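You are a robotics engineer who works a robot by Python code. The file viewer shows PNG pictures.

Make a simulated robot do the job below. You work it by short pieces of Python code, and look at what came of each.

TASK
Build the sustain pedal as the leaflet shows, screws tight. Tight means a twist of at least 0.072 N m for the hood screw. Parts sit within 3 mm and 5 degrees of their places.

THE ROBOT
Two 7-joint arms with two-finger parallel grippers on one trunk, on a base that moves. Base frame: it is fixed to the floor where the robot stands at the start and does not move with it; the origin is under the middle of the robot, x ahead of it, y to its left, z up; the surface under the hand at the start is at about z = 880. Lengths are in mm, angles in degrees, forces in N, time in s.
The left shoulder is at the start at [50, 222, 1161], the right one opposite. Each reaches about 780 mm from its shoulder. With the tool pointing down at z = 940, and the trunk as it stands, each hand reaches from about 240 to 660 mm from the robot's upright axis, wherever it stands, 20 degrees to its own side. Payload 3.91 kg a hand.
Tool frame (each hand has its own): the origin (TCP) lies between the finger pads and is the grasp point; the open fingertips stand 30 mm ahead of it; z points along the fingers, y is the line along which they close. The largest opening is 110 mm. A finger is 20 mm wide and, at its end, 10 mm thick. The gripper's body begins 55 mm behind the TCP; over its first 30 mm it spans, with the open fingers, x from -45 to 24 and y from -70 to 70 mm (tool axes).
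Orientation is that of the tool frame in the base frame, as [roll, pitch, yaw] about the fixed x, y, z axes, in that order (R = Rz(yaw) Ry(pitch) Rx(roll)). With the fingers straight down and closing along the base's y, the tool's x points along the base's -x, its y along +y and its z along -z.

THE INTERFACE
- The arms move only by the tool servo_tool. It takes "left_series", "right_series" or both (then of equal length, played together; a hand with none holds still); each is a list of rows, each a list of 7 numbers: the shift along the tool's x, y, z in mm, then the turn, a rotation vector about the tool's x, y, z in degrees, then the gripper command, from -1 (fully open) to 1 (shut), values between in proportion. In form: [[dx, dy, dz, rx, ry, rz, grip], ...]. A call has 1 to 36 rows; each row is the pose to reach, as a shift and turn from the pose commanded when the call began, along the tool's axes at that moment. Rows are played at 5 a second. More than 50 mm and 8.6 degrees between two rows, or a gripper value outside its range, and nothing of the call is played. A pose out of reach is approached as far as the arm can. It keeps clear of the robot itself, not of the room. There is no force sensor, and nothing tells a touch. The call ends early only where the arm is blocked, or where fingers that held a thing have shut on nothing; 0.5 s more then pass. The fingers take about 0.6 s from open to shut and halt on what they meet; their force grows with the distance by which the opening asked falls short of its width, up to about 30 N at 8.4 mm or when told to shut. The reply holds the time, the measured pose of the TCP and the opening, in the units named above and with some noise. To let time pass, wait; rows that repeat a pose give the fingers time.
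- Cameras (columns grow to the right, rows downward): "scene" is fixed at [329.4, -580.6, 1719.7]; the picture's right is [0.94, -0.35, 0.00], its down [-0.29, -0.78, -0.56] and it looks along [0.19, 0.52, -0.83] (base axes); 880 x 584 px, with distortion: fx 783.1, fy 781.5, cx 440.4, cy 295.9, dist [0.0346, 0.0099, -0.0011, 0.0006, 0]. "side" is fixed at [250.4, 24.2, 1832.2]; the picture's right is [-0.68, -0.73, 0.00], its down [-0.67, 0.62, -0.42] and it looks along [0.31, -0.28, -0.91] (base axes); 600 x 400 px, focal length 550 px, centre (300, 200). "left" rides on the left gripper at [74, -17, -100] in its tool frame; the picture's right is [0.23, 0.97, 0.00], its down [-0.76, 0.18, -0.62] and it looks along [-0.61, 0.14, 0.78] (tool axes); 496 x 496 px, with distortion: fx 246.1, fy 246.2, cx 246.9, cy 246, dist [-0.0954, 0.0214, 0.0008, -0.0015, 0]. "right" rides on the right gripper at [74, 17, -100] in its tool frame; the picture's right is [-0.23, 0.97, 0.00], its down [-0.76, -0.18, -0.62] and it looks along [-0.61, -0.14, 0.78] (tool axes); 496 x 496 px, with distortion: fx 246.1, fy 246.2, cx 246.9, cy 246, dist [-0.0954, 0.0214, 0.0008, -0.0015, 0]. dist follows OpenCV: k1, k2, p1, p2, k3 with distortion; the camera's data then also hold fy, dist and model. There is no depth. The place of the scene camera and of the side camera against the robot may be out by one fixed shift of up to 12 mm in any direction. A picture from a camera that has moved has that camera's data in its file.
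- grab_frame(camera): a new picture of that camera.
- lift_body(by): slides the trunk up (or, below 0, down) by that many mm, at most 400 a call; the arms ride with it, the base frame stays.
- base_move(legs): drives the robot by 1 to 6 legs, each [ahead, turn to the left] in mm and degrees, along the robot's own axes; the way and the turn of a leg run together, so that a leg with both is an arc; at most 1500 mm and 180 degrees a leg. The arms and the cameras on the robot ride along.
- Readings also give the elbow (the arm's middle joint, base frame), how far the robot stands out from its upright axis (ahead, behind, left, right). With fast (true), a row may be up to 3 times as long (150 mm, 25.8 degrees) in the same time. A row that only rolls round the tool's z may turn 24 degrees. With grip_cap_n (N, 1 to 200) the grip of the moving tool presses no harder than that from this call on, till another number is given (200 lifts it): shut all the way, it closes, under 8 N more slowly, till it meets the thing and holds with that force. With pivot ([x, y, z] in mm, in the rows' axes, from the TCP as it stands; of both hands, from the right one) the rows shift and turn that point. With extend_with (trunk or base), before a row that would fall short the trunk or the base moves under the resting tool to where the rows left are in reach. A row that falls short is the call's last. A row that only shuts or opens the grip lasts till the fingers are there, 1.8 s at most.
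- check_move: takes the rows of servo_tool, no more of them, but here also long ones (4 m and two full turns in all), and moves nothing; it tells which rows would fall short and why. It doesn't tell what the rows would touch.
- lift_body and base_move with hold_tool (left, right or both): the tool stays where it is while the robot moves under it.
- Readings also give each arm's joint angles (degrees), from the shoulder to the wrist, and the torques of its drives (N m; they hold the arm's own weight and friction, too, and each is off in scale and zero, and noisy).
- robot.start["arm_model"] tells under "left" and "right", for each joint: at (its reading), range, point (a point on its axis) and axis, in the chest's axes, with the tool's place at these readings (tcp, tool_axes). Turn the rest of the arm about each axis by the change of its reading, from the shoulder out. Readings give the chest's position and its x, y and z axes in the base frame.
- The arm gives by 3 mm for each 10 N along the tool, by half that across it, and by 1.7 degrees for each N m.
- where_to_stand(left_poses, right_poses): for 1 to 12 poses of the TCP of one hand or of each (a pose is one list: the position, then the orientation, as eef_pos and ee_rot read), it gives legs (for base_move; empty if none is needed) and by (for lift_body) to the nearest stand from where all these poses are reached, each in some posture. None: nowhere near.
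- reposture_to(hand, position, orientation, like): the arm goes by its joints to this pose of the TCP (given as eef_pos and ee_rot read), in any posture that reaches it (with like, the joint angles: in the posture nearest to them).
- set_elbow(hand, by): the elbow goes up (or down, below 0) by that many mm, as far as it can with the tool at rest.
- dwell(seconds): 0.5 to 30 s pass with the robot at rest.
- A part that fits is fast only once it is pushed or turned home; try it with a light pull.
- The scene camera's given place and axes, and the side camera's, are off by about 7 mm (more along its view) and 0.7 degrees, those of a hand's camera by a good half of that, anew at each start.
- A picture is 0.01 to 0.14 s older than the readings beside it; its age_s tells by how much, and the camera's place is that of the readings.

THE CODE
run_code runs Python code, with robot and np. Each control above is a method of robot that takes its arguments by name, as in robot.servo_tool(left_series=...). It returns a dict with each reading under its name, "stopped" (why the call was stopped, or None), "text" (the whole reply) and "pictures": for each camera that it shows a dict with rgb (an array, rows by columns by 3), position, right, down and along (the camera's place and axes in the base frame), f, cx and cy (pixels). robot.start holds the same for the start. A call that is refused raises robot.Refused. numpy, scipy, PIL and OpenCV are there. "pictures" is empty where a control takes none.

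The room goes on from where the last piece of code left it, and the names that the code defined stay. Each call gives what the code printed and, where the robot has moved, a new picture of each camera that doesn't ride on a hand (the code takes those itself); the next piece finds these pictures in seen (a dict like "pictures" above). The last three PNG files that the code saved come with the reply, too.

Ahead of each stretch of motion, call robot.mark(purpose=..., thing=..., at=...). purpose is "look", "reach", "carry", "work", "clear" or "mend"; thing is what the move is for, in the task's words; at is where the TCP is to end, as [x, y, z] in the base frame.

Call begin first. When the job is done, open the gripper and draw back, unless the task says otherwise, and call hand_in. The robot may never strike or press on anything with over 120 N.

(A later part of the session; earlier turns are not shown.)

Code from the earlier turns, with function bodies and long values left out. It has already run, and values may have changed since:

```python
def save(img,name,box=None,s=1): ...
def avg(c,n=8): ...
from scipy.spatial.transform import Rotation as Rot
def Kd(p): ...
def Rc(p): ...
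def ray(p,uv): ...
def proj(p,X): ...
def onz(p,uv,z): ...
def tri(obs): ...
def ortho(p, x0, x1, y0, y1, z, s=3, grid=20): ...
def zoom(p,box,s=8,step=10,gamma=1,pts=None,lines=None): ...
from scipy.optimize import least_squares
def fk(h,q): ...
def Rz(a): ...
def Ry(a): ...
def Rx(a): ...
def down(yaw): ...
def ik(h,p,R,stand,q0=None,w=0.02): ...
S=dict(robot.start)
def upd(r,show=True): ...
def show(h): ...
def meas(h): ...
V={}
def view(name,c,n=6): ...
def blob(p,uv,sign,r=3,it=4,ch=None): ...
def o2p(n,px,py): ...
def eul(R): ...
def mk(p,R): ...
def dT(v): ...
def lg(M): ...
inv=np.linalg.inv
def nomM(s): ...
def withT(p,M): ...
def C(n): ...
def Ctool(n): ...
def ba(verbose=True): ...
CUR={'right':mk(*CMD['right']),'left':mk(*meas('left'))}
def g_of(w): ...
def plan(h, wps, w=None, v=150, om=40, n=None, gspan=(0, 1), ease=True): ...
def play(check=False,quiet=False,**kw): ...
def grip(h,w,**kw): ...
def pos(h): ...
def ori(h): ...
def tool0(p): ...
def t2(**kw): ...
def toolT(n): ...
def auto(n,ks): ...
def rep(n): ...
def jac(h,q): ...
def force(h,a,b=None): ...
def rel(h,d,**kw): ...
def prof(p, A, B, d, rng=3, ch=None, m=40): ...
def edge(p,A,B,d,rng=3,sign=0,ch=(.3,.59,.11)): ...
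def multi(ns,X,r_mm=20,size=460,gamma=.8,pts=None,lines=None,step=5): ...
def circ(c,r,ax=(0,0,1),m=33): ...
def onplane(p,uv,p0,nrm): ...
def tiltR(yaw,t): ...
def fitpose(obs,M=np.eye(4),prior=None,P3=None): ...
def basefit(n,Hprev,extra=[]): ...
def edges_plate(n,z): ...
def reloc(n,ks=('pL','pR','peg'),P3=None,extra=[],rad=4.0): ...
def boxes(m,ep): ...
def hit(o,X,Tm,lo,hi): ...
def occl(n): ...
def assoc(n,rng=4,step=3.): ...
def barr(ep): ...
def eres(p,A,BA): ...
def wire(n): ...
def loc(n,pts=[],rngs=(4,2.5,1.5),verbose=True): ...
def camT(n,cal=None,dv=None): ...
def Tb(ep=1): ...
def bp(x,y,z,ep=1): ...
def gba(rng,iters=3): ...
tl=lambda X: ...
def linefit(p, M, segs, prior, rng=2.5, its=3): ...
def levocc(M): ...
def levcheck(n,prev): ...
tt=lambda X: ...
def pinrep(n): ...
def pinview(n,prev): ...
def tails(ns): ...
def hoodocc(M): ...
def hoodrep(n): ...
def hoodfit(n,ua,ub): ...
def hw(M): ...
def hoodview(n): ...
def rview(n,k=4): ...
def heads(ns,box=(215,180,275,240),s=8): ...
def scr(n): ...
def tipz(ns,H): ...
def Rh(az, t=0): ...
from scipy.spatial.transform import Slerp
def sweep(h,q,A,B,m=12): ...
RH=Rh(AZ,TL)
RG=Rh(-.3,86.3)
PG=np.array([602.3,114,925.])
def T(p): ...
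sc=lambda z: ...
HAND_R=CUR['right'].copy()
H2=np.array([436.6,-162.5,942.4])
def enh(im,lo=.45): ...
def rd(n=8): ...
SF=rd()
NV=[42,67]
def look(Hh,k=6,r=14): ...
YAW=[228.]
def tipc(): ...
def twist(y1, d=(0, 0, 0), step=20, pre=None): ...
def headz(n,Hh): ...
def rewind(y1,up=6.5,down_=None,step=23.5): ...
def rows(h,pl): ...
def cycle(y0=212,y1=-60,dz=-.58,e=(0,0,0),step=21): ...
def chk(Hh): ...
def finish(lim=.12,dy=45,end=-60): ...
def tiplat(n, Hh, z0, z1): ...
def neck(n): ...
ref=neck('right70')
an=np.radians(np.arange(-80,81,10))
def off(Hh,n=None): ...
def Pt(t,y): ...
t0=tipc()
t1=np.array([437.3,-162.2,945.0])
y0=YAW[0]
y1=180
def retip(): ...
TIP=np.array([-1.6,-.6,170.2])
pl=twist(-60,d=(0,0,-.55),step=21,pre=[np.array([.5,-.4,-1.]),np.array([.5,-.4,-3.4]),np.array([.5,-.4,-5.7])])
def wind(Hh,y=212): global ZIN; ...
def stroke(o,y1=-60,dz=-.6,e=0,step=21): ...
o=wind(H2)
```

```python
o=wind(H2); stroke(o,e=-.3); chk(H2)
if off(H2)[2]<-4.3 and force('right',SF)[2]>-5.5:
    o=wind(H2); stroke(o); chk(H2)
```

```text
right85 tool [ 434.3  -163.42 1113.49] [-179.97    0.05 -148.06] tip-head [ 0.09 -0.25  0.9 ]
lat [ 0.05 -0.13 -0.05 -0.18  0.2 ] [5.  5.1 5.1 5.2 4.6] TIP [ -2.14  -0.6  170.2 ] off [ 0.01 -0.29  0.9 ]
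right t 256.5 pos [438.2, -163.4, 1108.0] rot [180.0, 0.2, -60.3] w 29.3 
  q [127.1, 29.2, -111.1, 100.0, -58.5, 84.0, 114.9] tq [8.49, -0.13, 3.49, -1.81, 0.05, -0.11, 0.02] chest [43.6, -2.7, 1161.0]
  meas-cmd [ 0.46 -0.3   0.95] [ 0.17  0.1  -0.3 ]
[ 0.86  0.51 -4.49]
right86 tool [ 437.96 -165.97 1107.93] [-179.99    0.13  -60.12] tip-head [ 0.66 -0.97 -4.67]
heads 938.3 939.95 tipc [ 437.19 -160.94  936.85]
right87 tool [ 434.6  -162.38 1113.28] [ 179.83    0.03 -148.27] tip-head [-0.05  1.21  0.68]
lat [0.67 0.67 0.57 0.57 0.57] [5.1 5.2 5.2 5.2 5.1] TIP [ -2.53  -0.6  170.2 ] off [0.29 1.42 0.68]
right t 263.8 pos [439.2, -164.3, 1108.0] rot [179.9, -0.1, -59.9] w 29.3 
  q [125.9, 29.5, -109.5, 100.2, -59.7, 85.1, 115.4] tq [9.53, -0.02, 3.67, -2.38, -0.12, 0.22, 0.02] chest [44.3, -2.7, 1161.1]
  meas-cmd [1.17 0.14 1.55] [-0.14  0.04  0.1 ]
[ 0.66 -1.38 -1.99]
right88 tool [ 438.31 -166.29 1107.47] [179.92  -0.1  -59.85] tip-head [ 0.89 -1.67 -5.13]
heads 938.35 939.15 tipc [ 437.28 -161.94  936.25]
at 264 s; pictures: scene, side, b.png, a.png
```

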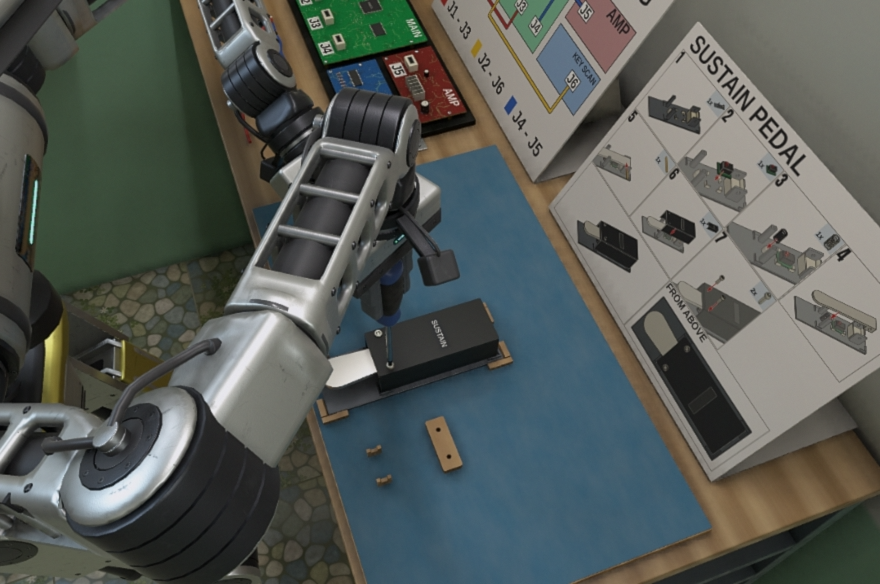

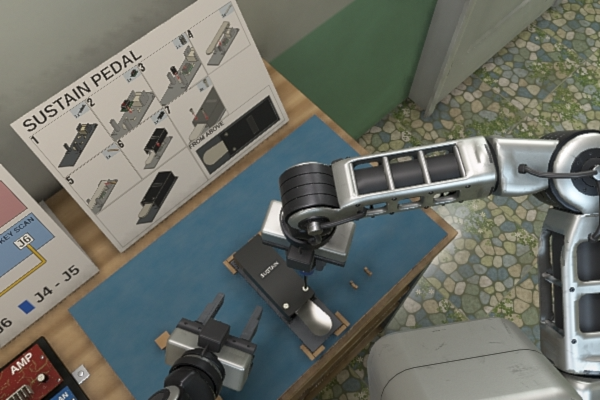

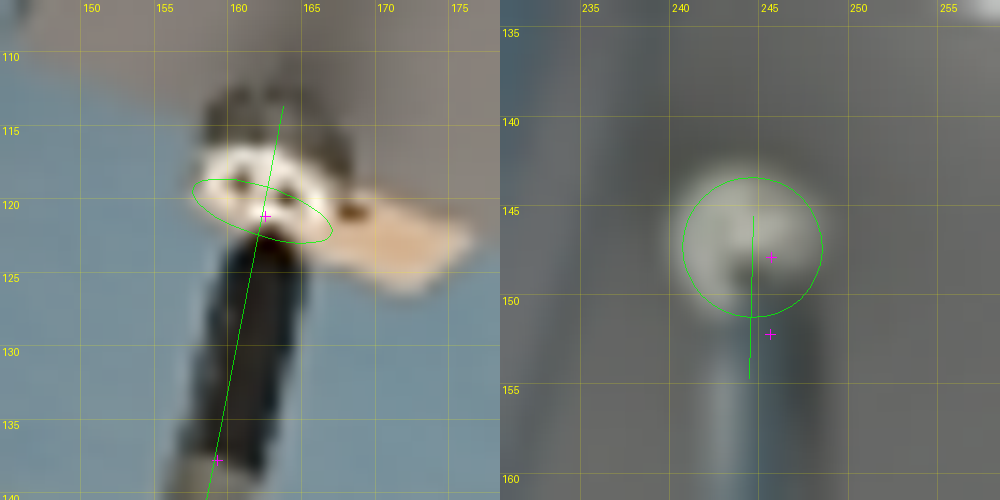

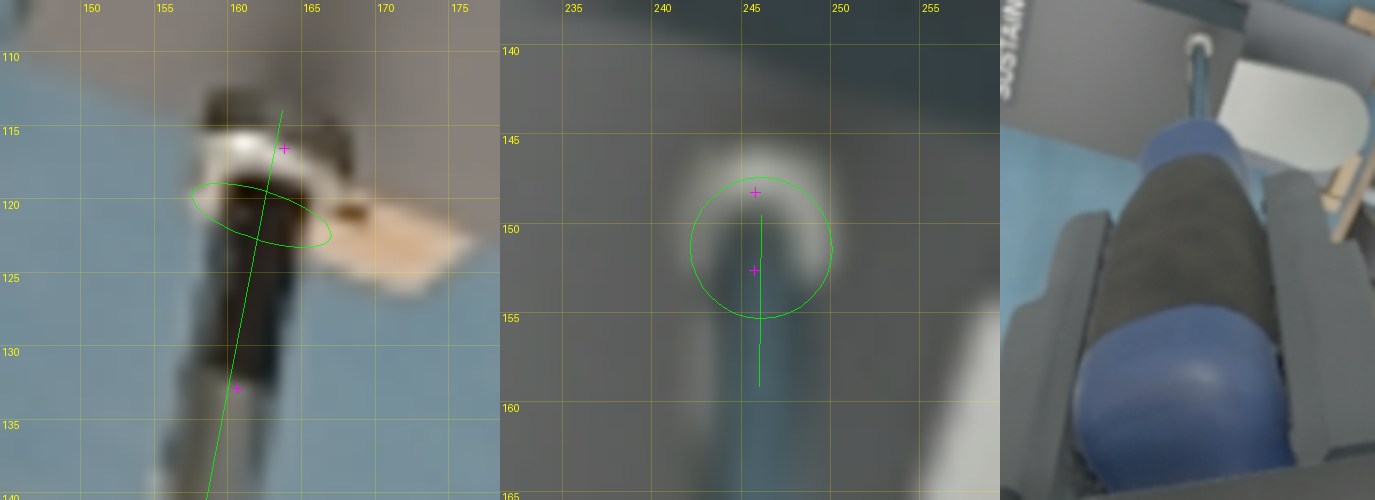

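```python
o=wind(H2); stroke(o,e=-.1); chk(H2)
```

```text
right89 tool [ 433.93 -163.86 1111.76] [-179.96   -0.05 -148.24] tip-head [-0.27 -0.72 -0.84]
lat [0.95 0.8  0.77 0.7  0.67] [5.1 5.1 5.2 5.2 5.1] TIP [ -3.8  -0.6 170.2] off [ 0.81 -0.05 -0.84]
right t 271.2 pos [437.8, -164.0, 1106.9] rot [-179.9, -0.1, -60.3] w 29.3 
  q [130.2, 28.0, -115.3, 100.2, -56.2, 81.3, 113.6] tq [8.33, 0.02, 3.42, -2.06, 0.08, -0.12, 0.0] chest [44.0, -2.8, 1161.2]
  meas-cmd [-1.25  0.82  1.15] [-0.04 -0.14 -0.3 ]
[ 1.01  0.45 -4.4 ]
right90 tool [ 438.37 -166.61 1106.6 ] [-179.99   -0.13  -60.28] tip-head [ 0.63 -0.84 -6.01]
heads 938.35 938.6 tipc [ 437.67 -161.23  935.55]
at 271 s; pictures: scene, side, b.png, a.png
```

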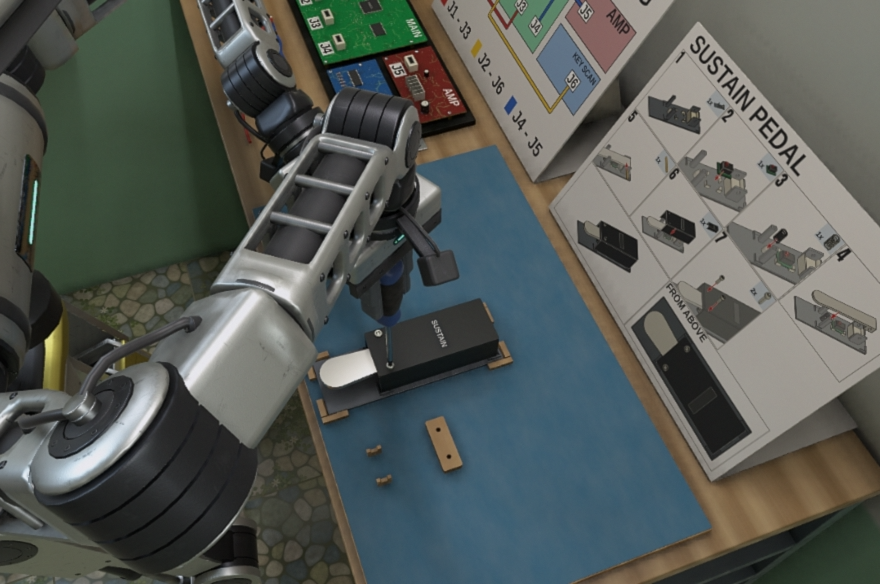

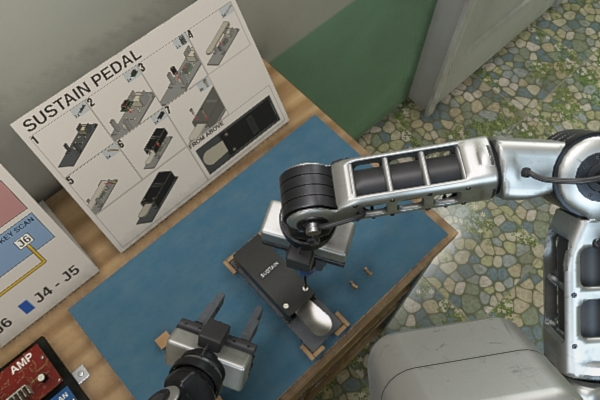

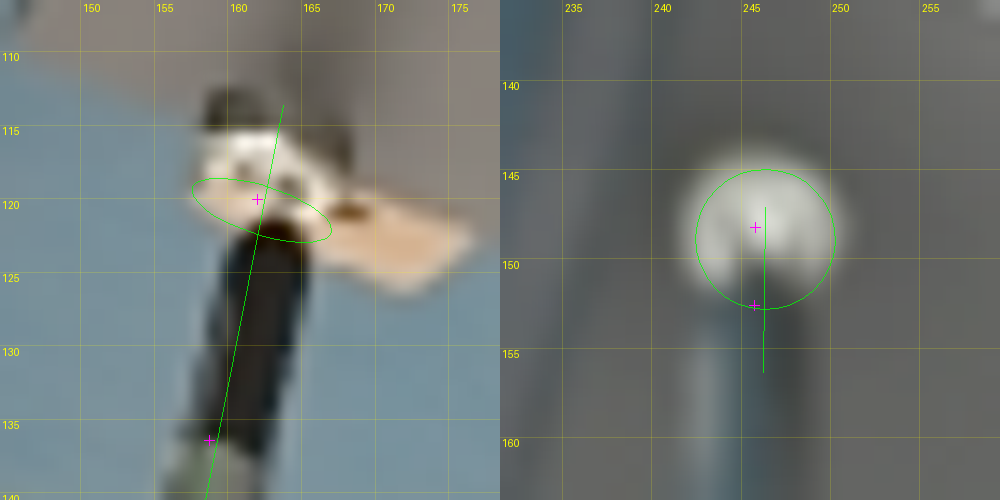

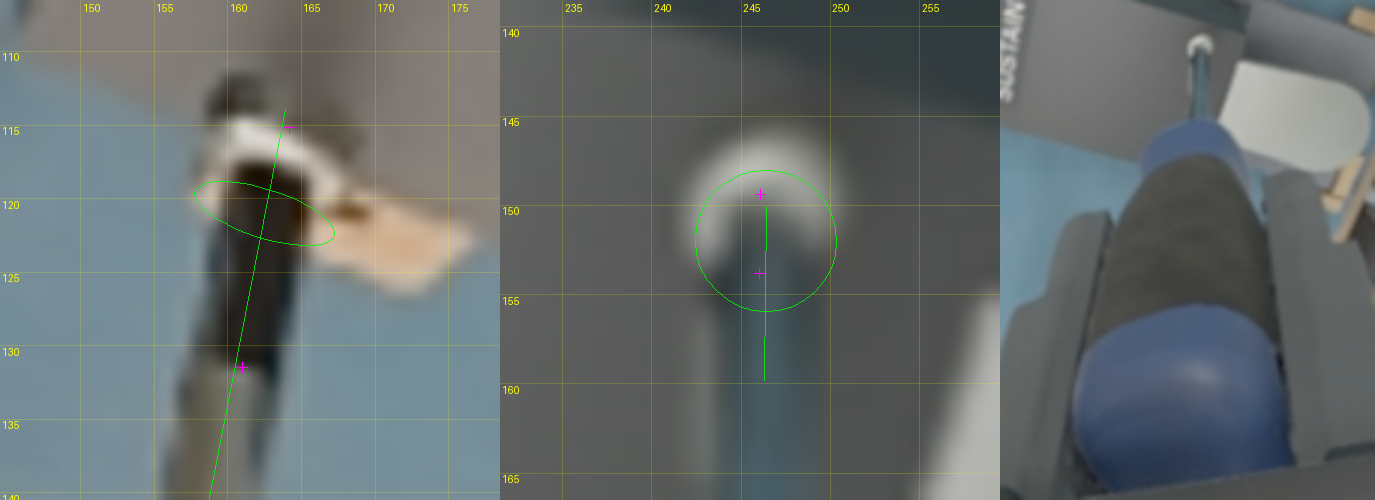

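```python
o=wind(H2); stroke(o,y1=140,dz=-.15,e=-.1,step=18)
print('tq7',S['right_joint torques'][6])
if force('right',SF)[2]>-6:
    finish(lim=.15,dy=25,end=15)
chk(H2)
```

```text
right91 tool [ 433.99 -163.3  1110.6 ] [-179.91   -0.14 -148.31] tip-head [ 0.72  0.25 -2.01]
lat [0.97 1.02 0.82 0.92 0.8 ] [5.  5.2 5.2 5.1 5.1] TIP [ -3.97  -0.6  170.2 ] off [ 0.87  0.35 -2.01]
right t 276.4 pos [435.5, -158.2, 1107.0] rot [-179.9, -0.1, 139.8] w 29.3 
  q [110.3, 31.2, -89.7, 100.6, -70.6, 97.5, -77.6] tq [8.5, -0.02, 3.29, -1.37, -0.06, -0.01, -0.02] chest [43.8, -2.7, 1161.4]
  meas-cmd [1.08 0.22 1.5 ] [-0.01  0.14 -0.2 ]
[ 0.56  0.07 -5.36]
tq7 -0.02
115 tq7 0.0 F [ 1.5 -0.  -3.6] w 29.3 z 1107.4 [-179.7, -0.1, 114.6]
90 tq7 -0.05 F [ 1.4  0.7 -1.6] w 29.3 z 1107.4 [-179.6, -0.1, 89.7]
65 tq7 0.17 F [ 1.3  0.3 -3.2] w 29.3 z 1107.4 [179.8, 0.0, 65.0]
right92 tool [ 439.45 -159.78 1106.71] [179.88  -0.13  64.56] tip-head [ 1.09 -0.42 -5.9 ]
heads 938.3 938.35 tipc [ 437.07 -161.43  935.13]
at 279 s; pictures: scene, side, b.png, a.png
```

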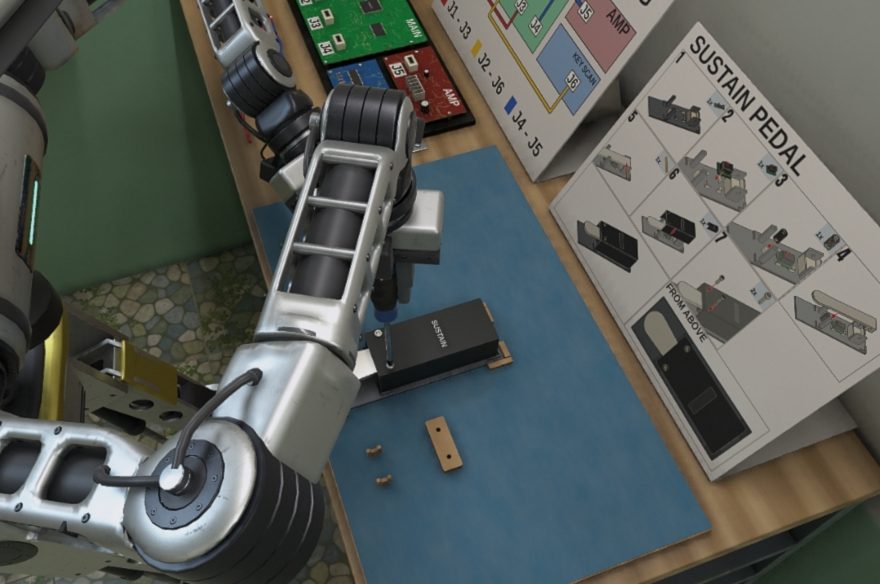

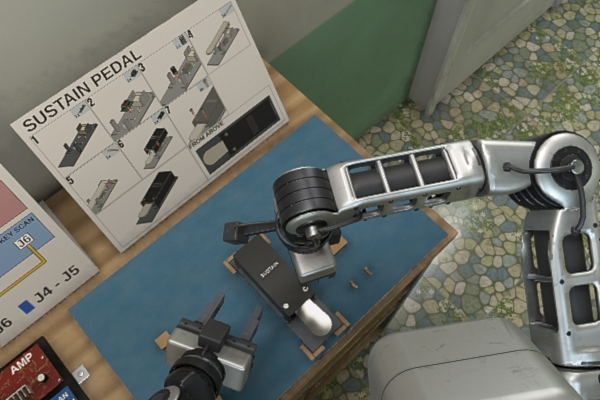

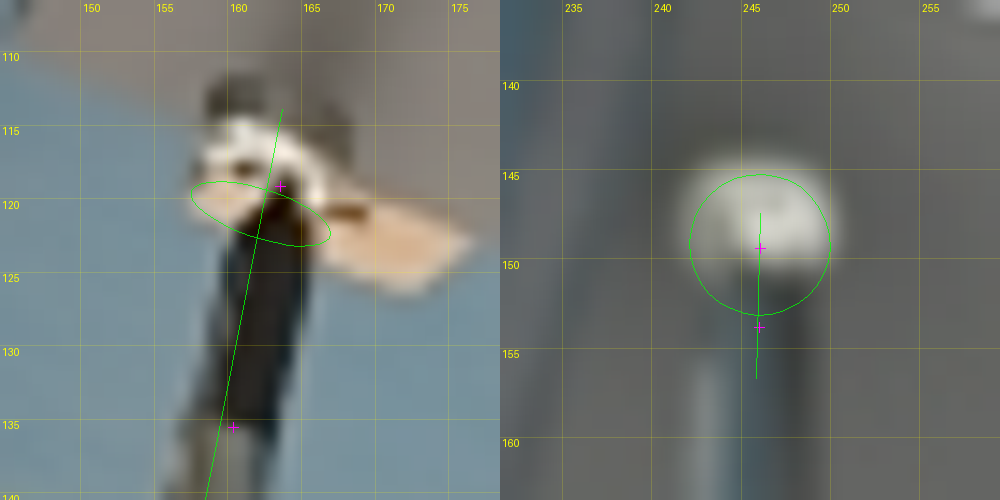

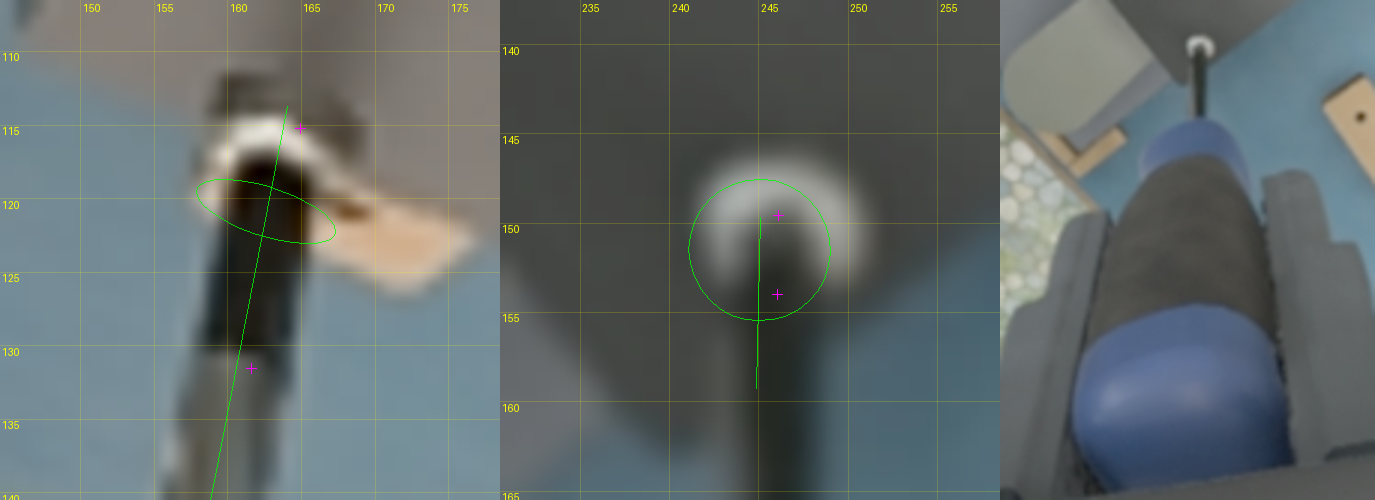

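```python
t0=tipc()
play(right=[Pt(t0+[0,0,-.15],62.5),Pt(t0+[0,0,-.3],60)]); YAW[0]=60
print(force('right',SF)); chk(H2)
```

```text
right t 280.2 pos [438.9, -157.6, 1107.4] rot [179.9, -0.1, 60.1] w 29.3 
  q [116.2, 30.7, -97.1, 100.0, -66.9, 92.4, -0.2] tq [8.94, -0.22, 3.68, -1.87, -0.07, 0.06, 0.25] chest [42.8, -2.3, 1160.3]
  meas-cmd [-0.68  0.69  2.37] [ 0.04 -0.14  0.1 ]
[ 0.68 -0.31 -3.57]
right93 tool [ 439.48 -158.78 1106.17] [179.91  -0.03  60.26] tip-head [ 0.67  0.51 -6.43]
heads 938.35 938.25 tipc [ 437.07 -161.43  934.83]
at 280 s; pictures: scene, side, a.png
```

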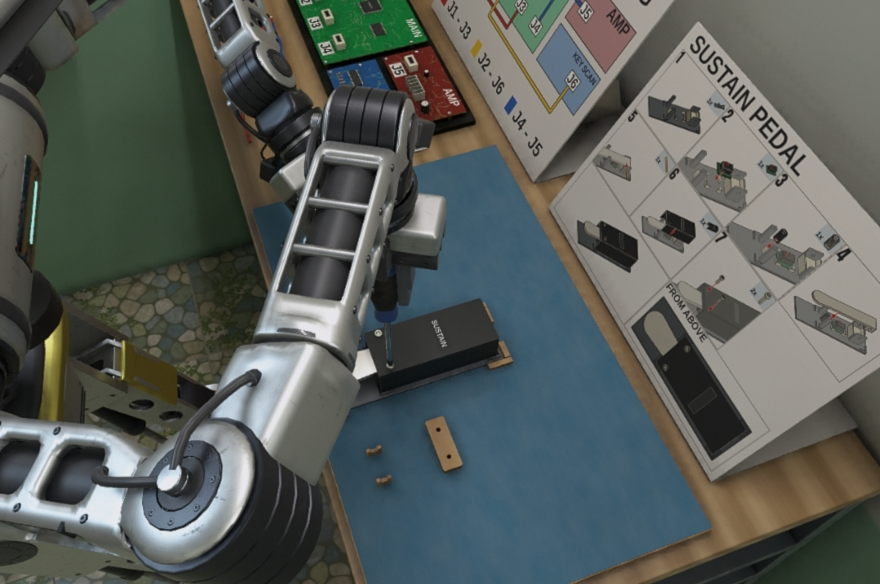

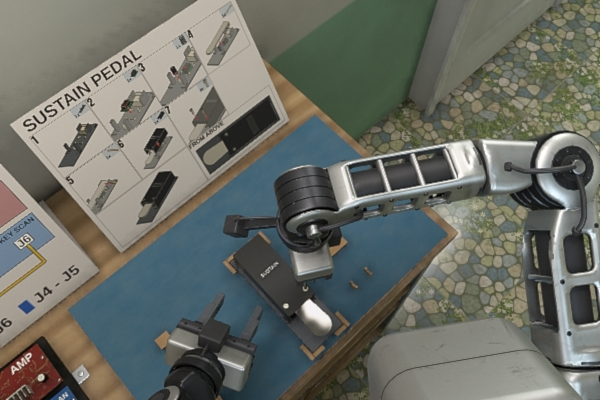

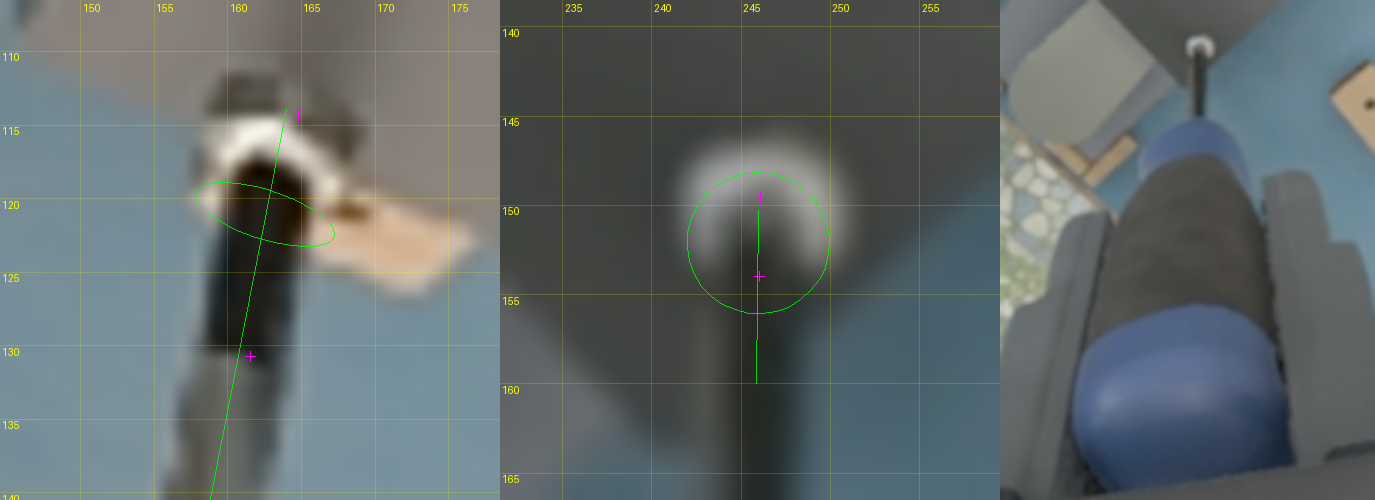

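```python
HB=HAND_R@mk(np.array([-.1,0,0]),Ry(1.41))
t0=tipc(); lift=[Pt(t0+[0,0,2],61.5),Pt(t0+[0,0,8],61.5)]
keep=CUR['right'].copy(); CUR['right']=lift[-1][0]
sl=Slerp([0,1],Rot.from_matrix([HB[:3,:3],down(180)]))
pr=plan('right',[([440,-154,1122],down(90)),([446,-124,1122],down(180)),(HB[:3,3]+[13,-27,31],sl(.25).as_matrix()),(HB[:3,3],HB[:3,:3])],v=60,om=40)
CUR['right']=keep
for M,g_ in pr:
    L=inv(CUR['left'])@M@mk(np.zeros(3),Ry(-1.41)); s_=-L[0,3]/L[0,2]
    print((M@np.r_[TIP,1])[:3].round(0),'axis at left fingers',(L@[0,0,s_,1])[:3].round(0),round(s_),'cam',(L@[74,17,-100,1])[:3].round(0))
play(right=lift+pr,check=True)
```

```text
[ 437. -161.  944.] axis at left fingers [  0. -77. 125.] 150 cam [-185.   -2.  -45.]
[ 438. -161.  946.] axis at left fingers [  0. -77. 124.] 153 cam [-182.   -5.  -53.]
[ 438. -160.  949.] axis at left fingers [  0. -76. 124.] 155 cam [-179.  -10.  -62.]
[ 439. -159.  951.] axis at left fingers [ -0. -74. 123.] 157 cam [-176.  -16.  -71.]
[ 440. -157.  952.] axis at left fingers [ -0. -73. 122.] 157 cam [-171.  -24.  -78.]
[ 440. -156.  952.] axis at left fingers [  0. -72. 120.] 156 cam [-167.  -32.  -84.]
[ 441. -154.  952.] axis at left fingers [ -0. -70. 118.] 155 cam [-163.  -40.  -89.]
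[ 442. -151.  952.] axis at left fingers [  0. -68. 116.] 154 cam [-161.  -49.  -94.]
[ 443. -149.  952.] axis at left fingers [  0. -66. 114.] 152 cam [-158.  -58.  -97.]
[ 444. -146.  952.] axis at left fingers [  0. -64. 111.] 151 cam [-157.  -67.  -99.]
[ 445. -143.  952.] axis at left fingers [  0. -62. 108.] 149 cam [-156.  -76. -100.]
[ 446. -140.  952.] axis at left fingers [ -0. -60. 105.] 147 cam [-156.  -85. -100.]
[ 447. -136.  952.] axis at left fingers [  0. -57. 102.] 145 cam [-157.  -93.  -98.]
[ 448. -133.  952.] axis at left fingers [ -0. -55.  98.] 143 cam [-159. -100.  -96.]
[ 449. -129.  952.] axis at left fingers [  0. -52.  95.] 142 cam [-161. -106.  -93.]
[ 450. -125.  952.] axis at left fingers [  0. -50.  91.] 139 cam [-164. -111.  -89.]
[ 450. -109.  951.] axis at left fingers [  0. -42.  78.] 131 cam [-172. -111.  -80.]
[456. -90. 949.] axis at left fingers [  0. -30.  67.] 122 cam [-178. -103.  -66.]
[463. -72. 946.] axis at left fingers [  0. -15.  60.] 114 cam [-183.  -92.  -49.]
[468. -55. 943.] axis at left fingers [ 0. -3. 53.] 105 cam [-186.  -81.  -32.]
[467. -38. 942.] axis at left fingers [ 0.  4. 45.] 96 cam [-186.  -74.  -16.]
[462. -25. 939.] axis at left fingers [ 0.  6. 38.] 87 cam [-180.  -72.   -8.]
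[456. -13. 934.] axis at left fingers [ 0.  7. 33.] 76 cam [-172.  -70.   -3.]
[447.  -1. 929.] axis at left fingers [ 0.  6. 27.] 63 cam [-162.  -69.    2.]
[439.   8. 925.] axis at left fingers [ 0.  4. 23.] 53 cam [-153.  -71.    4.]
[436.  11. 924.] axis at left fingers [ 0.  3. 21.] 50 cam [-150.  -71.    4.]
28 every row is in reach
at 280 s; pictures: scene, side
```

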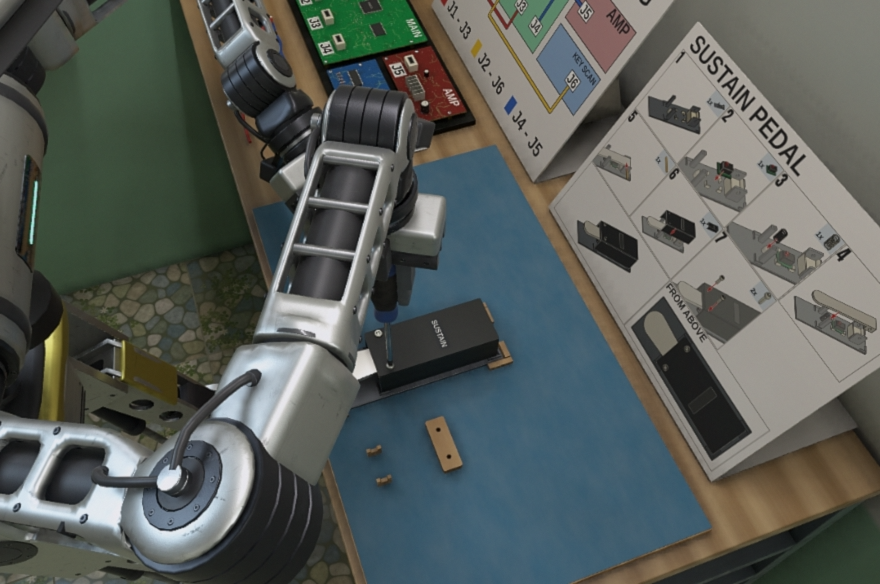

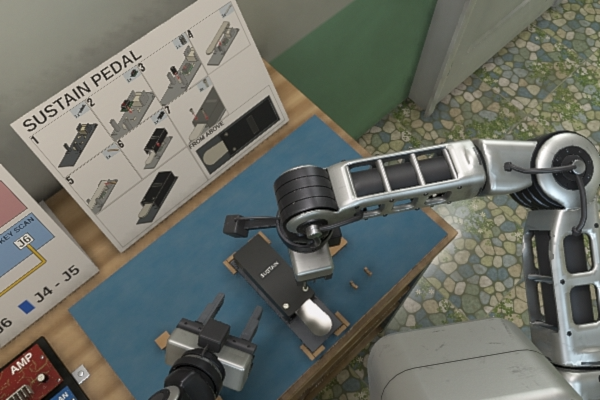

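```python
robot.mark(purpose='carry',thing='screwdriver',at=HB[:3,3].tolist())
play(right=lift+pr)
view('left70','left',10); view('right95','right',10)
save(np.hstack([zoom(V[k],(130,0,330,300),3,20,.7,pts=proj(Ctool(k),[[x,0,22.5] for x in (16,40,80)])) for k in('left40','left70')]),'a.png')
save(np.hstack([zoom(V[k],(0,0,400,320),1.8,0,.8) for k in('right65','right95')]),'b.png')
```

```text
right t 286.3 pos [482.5, -74.5, 1063.6] rot [145.1, -1.0, -151.2] w 29.3 
  q [87.3, 20.9, -74.2, 77.0, -62.7, 92.2, -156.9] tq [11.17, 0.39, 5.1, 0.53, 0.67, -0.25, 0.03] chest [42.6, -3.2, 1161.2]
  meas-cmd [ 0.42  0.03 -0.08] [-0.02 -0.19 -0.01]
at 286 s; pictures: scene, side, a.png, b.png
```

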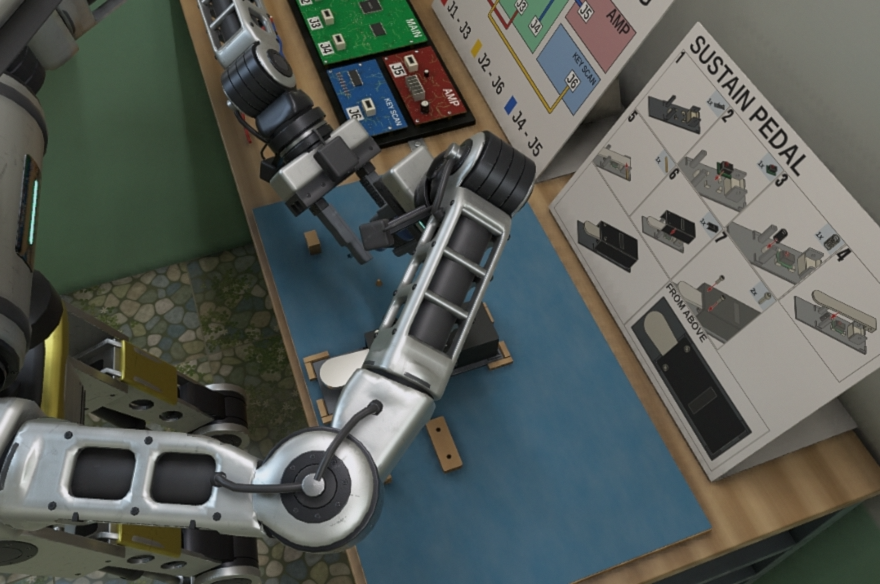

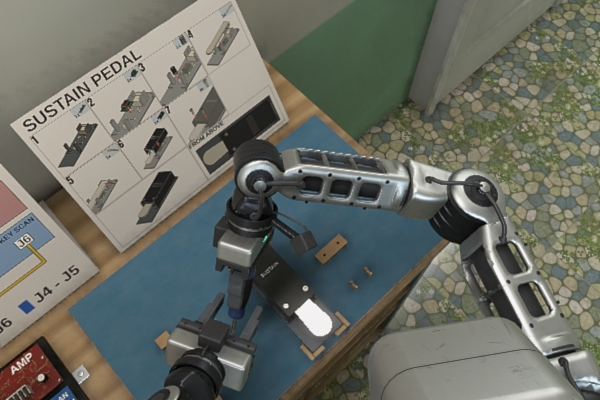

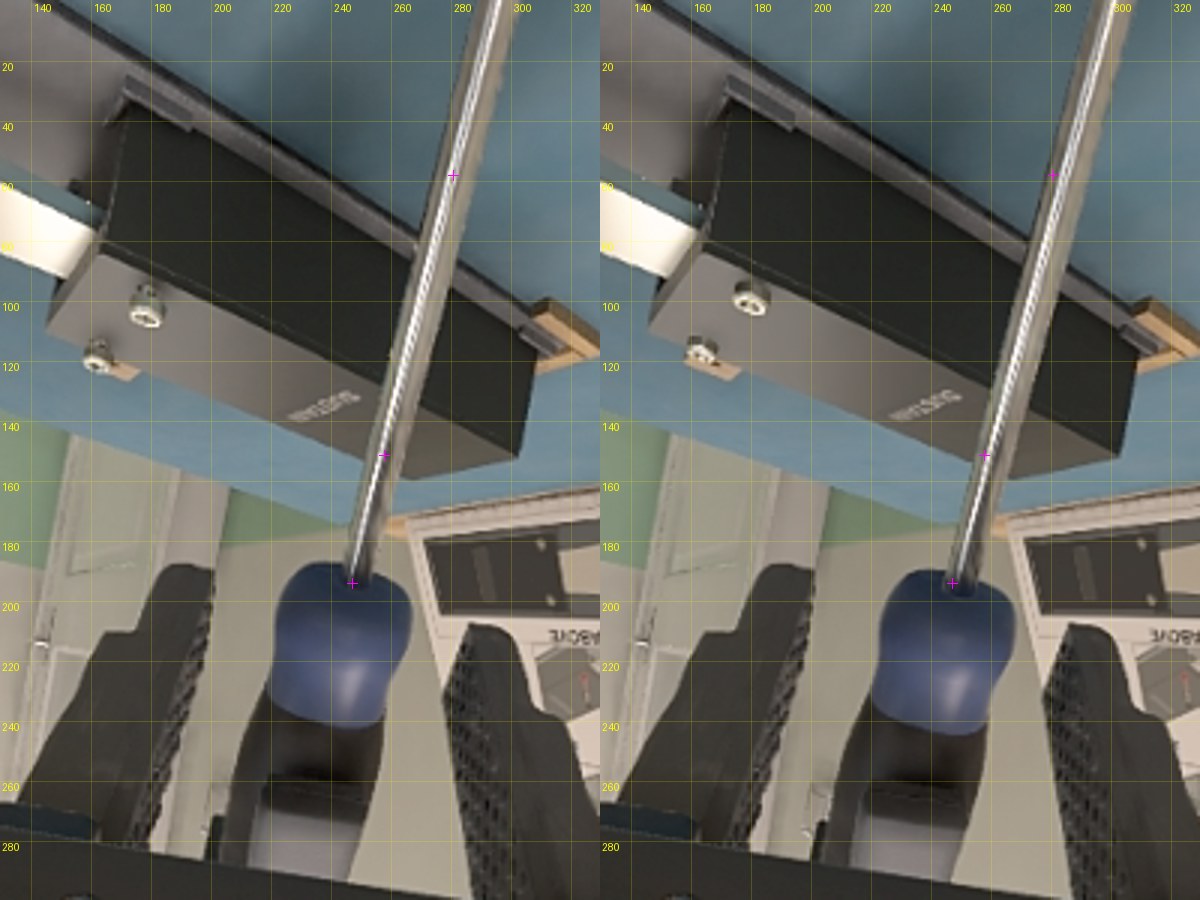

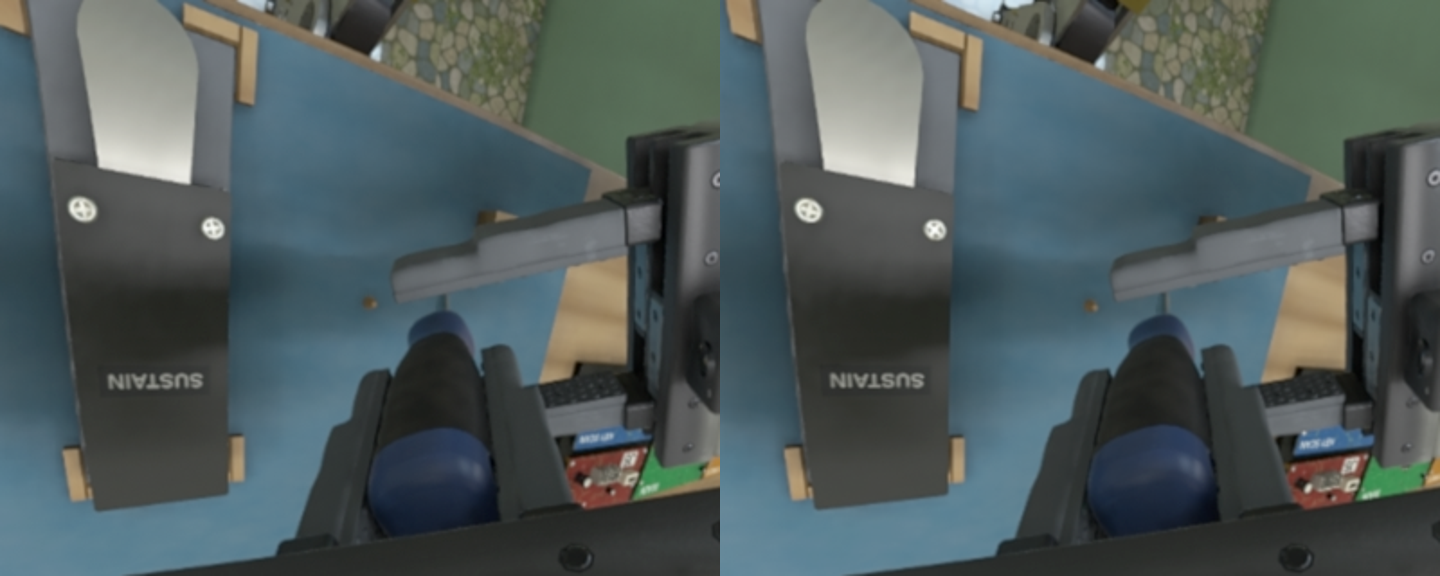

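```python
robot.mark(purpose='reach',thing='screwdriver',at=pos('left').tolist())
play(left=[(CUR['left'].copy(),1.0)],grip_cap_n=200)
assert 24<S['left_width']<28.5
robot.mark(purpose='clear',thing='screwdriver',at=(pos('right')-85*ori('right')[:,2]).tolist())
grip('right',50)
view('left71','left',6); view('right96','right',6)
save(np.hstack([zoom(V[k],(130,0,330,300),3,20,.7,pts=proj(Ctool(k),[[x,0,22.5] for x in (16,40,80)])) for k in('left38','left71')]),'a.png')
save(np.hstack([zoom(V[k],(0,0,400,320),1.8,0,.8) for k in('right63','right96')]),'b.png')
```

```text
left t 287.4 pos [459.3, -35.1, 1035.5] rot [179.8, 55.0, 117.7] w 26.5 
  q [96.8, 48.7, -101.2, 130.1, -128.9, 37.1, -131.3] tq [8.08, -1.65, 6.15, 0.08, -0.2, -0.58, 0.05] chest [42.6, -3.1, 1161.2]
  meas-cmd [ 1.3 -0.1  0.5] [ 0.05 -0.1  -0.14]
right t 288.0 pos [482.2, -74.3, 1063.4] rot [145.2, -1.1, -151.4] w 50.1 
  q [87.3, 20.8, -74.2, 77.1, -62.7, 92.2, -156.8] tq [11.48, 0.1, 4.79, 0.28, 0.56, -0.18, -0.02] chest [42.6, -3.1, 1161.2]
  meas-cmd [ 0.12  0.23 -0.28] [-0.16 -0.15 -0.2 ]
at 288 s; pictures: scene, side, a.png, b.png
```

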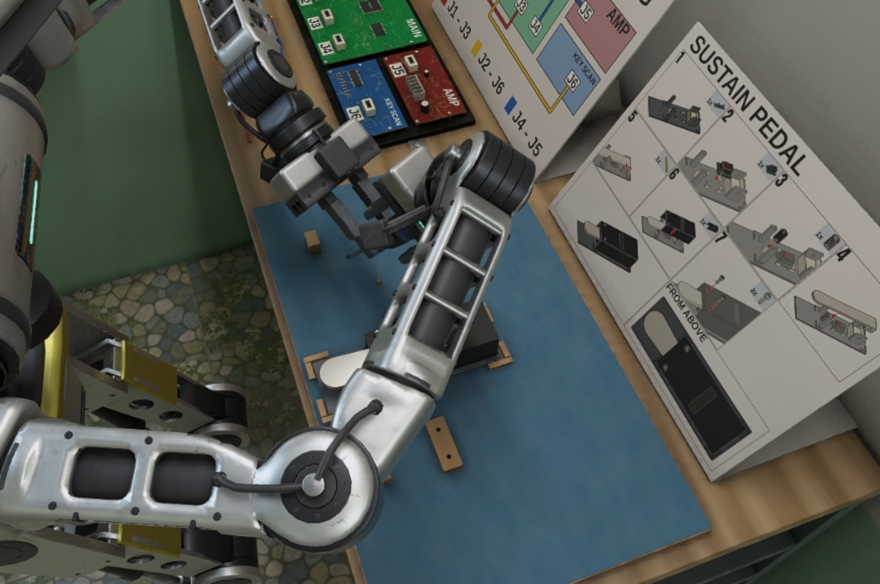

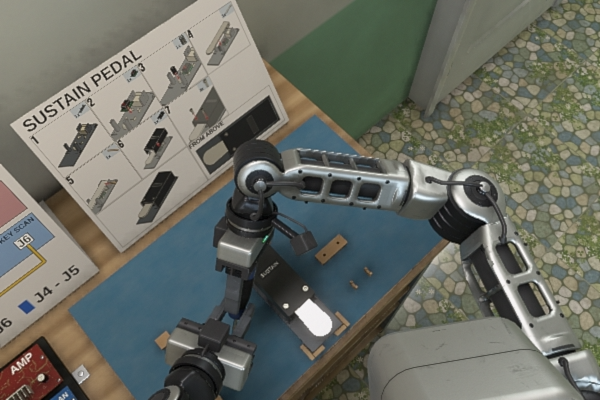

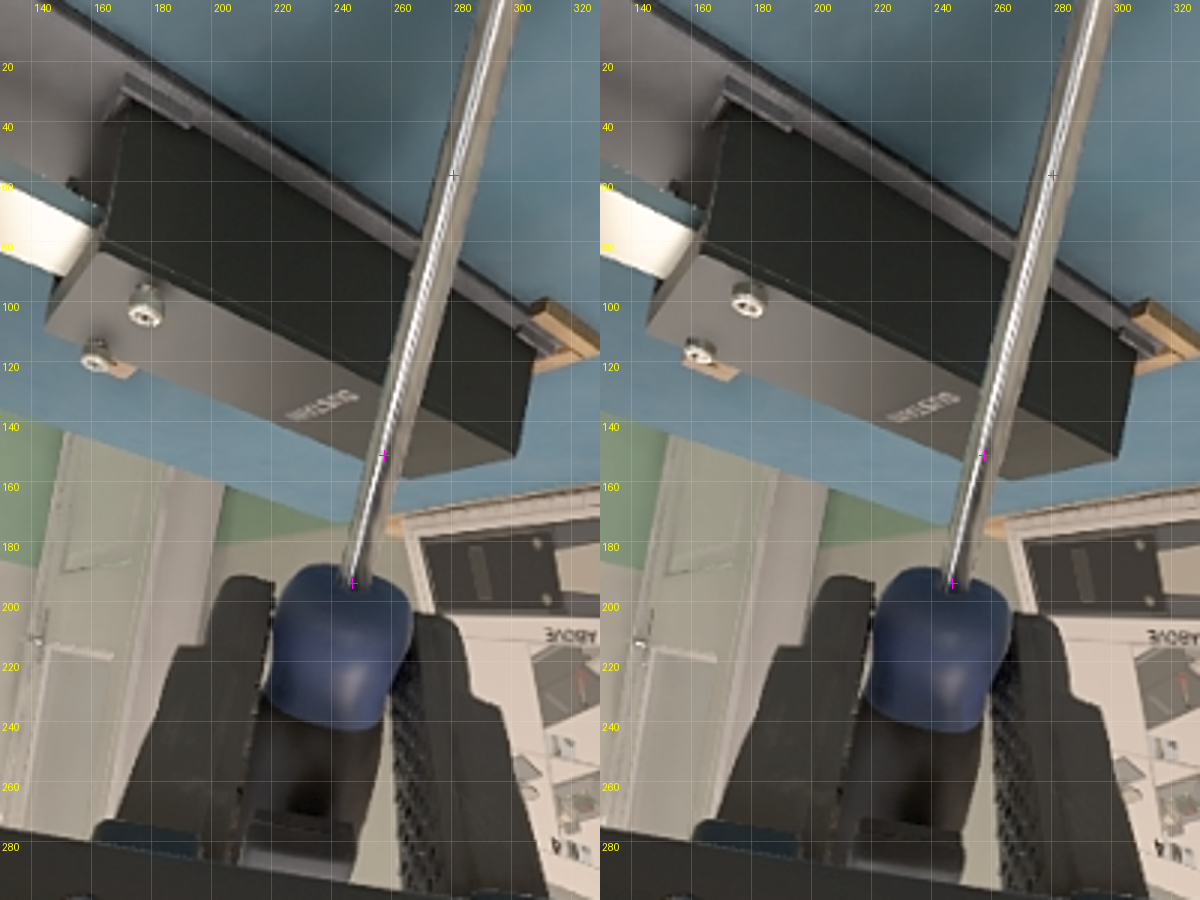

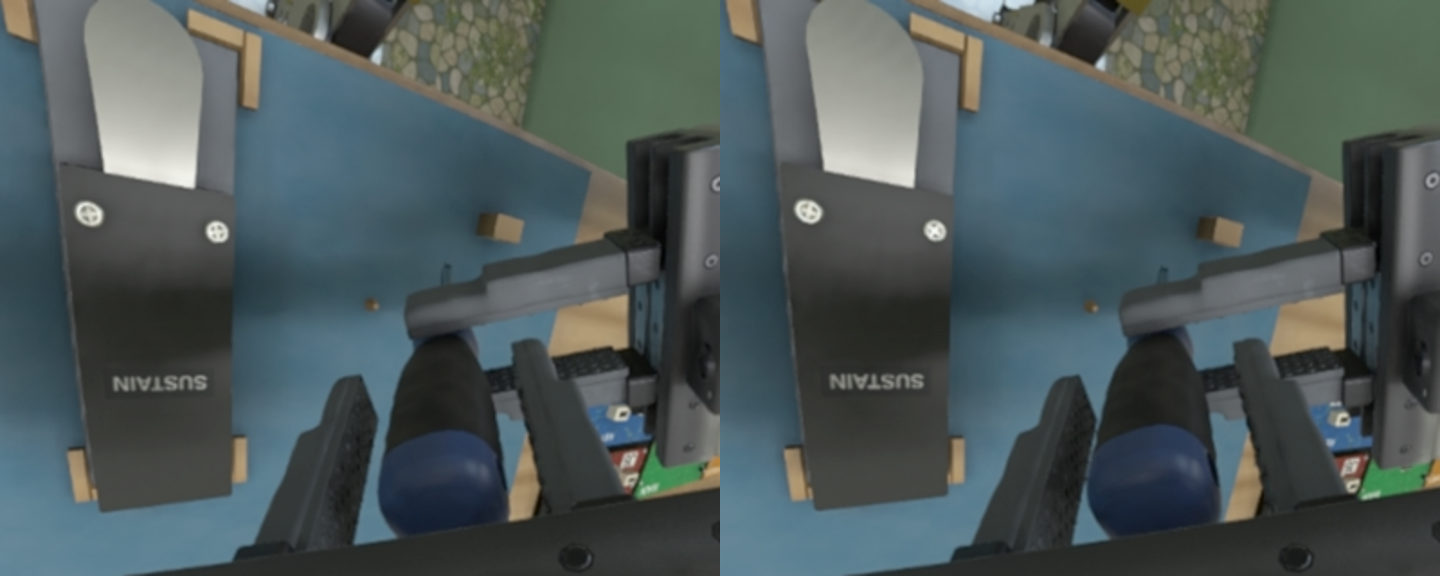

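```python
robot.mark(purpose='carry',thing='screwdriver',at=PG.tolist())
pr=plan('right',[(pos('right')-45*ori('right')[:,2],None),(pos('right')-85*ori('right')[:,2],None),([440,-300,1130],down(180))],w=110,v=110,gspan=(.45,.9))
pl=plan('left',[([570,80,1010],Slerp([0,1],Rot.from_matrix([RG,RH]))(.25).as_matrix()),(PG+[-2,-1,35],RG),(PG+[0,0,6],RG)],v=110,om=36)
pl=[(CUR['left'].copy(),1.0)]*5+pl
for (A,_),(B,_) in zip(pr[:9],pl): print((inv(A)@B@[-81,0,22,1])[:3].round(0))
play(left=pl,right=pr)
s0=dict(S)
view('left72','left',6); TT=toolT('left72'); print(TT[:3,3],eul(TT[:3,:3]))
save(np.hstack([zoom(V[k],(100,0,400,300),2,20,.7,pts=proj(Ctool(k),[[x,0,22.5] for x in (16,40,80)])) for k in('left35','left72')]),'a.png')
```

```text
[  3.  -1. -25.]
[ 3. -1. -9.]
[ 3. -1. 12.]
[ 5. -3. 37.]
[ 3.  0. 55.]
[-10.  15.  62.]
[-36.  34.  72.]
[-69.  60.  83.]
[-99.  93.  95.]
left t 292.4 pos [603.5, 110.1, 929.5] rot [-179.9, 3.5, 179.5] w 26.5 
  q [97.0, 33.5, -109.4, 78.8, -83.8, 73.6, -128.2] tq [12.9, -1.68, 6.51, -1.14, 0.08, -0.02, 0.02] chest [42.6, -3.0, 1161.7]
  meas-cmd [ 1.2 -3.9 -1.5] [-0.1   0.2  -0.21]
right t 292.4 pos [440.0, -300.5, 1131.1] rot [179.8, 0.3, -180.0] w 110.1 
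  q [109.7, 49.6, -86.3, 97.4, -74.4, 106.4, -138.0] tq [8.93, -1.1, 4.48, -1.29, 0.04, -0.01, -0.01] chest [42.6, -3.0, 1161.7]
  meas-cmd [ 0.  -0.5  1.1] [ 0.2 -0.3  0. ]
[602.46 109.19 930.85] [-179.92808616943967, 3.5930808938686436, 179.61824381731773]
at 292 s; pictures: scene, side, a.png
```

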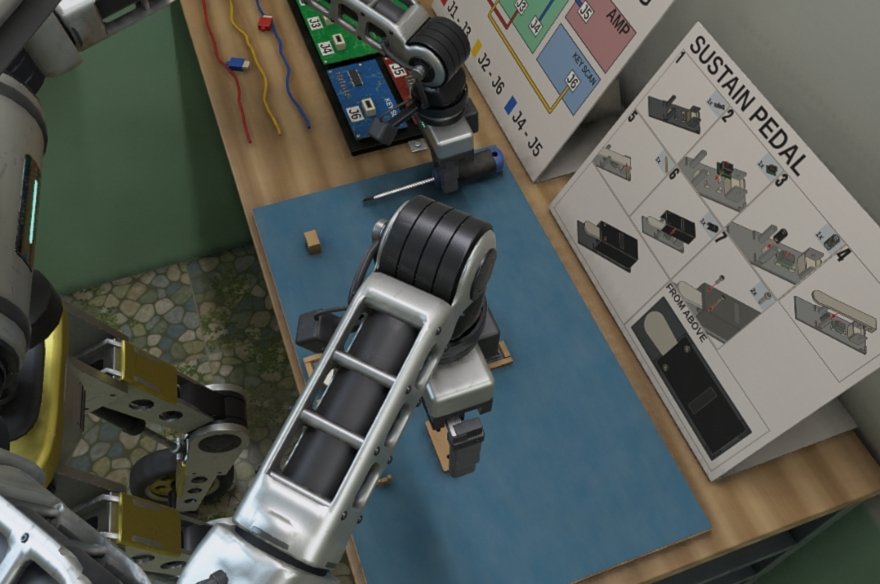

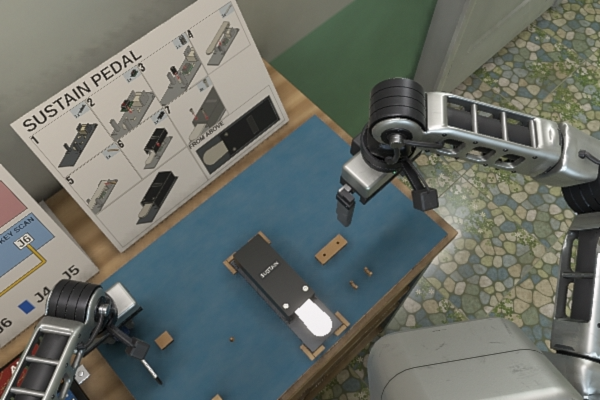

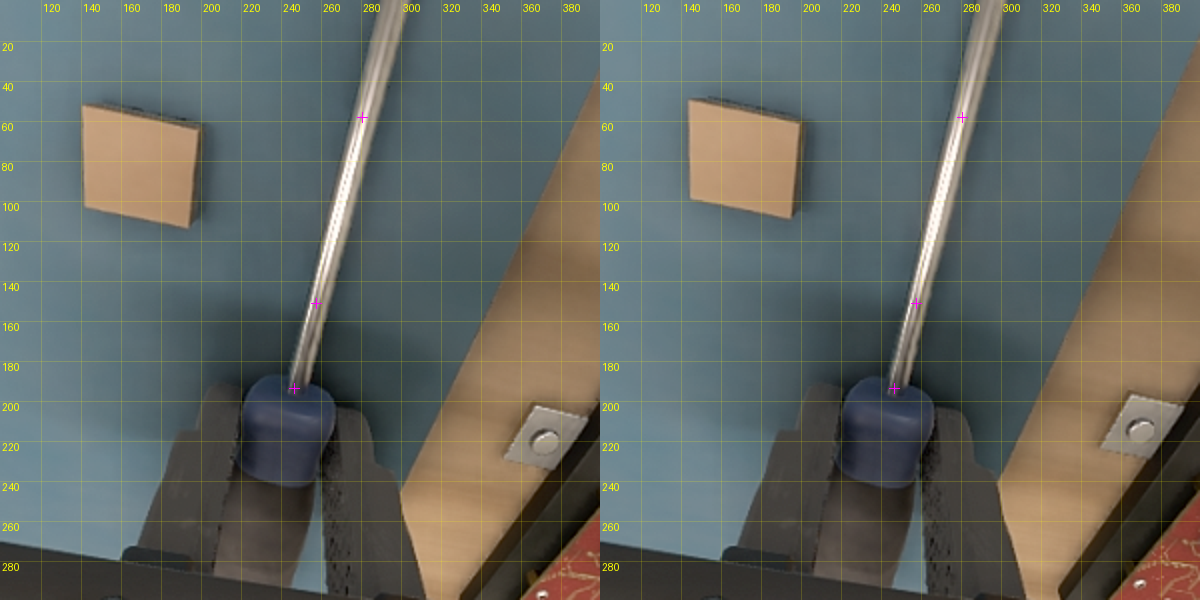

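```python
rel('left',np.array([0,.4,-6.2]),v=14)
print(force('left',s0))
robot.mark(purpose='clear',thing='screwdriver',at=[500,190,1090])
play(left=plan('left',[(pos('left'),None)],w=48,n=3))
view('left73','left',6)
save(np.hstack([zoom(V[k],(100,0,400,300),2,20,.7) for k in('left34','left73')]),'a.png')
```

```text
left t 293.5 pos [603.8, 111.9, 923.9] rot [-179.8, 3.6, 179.5] w 26.5 
  q [96.4, 33.4, -109.5, 78.5, -84.1, 73.1, -128.3] tq [12.47, -1.06, 5.6, -1.03, 0.05, 0.21, 0.0] chest [42.5, -3.1, 1161.7]
  meas-cmd [ 1.5 -2.5 -0.9] [-0.2   0.1  -0.21]
[-0.58  1.14 -1.38]
left t 294.6 pos [603.7, 112.2, 923.7] rot [-179.8, 3.6, 179.5] w 47.4 
  q [96.4, 33.5, -109.5, 78.6, -84.1, 73.1, -128.3] tq [12.4, -1.34, 5.76, -1.04, 0.13, 0.05, 0.0] chest [42.5, -3.1, 1161.7]
  meas-cmd [ 1.4 -2.2 -1.1] [-0.2   0.1  -0.21]
at 295 s; pictures: scene, side, a.png
```

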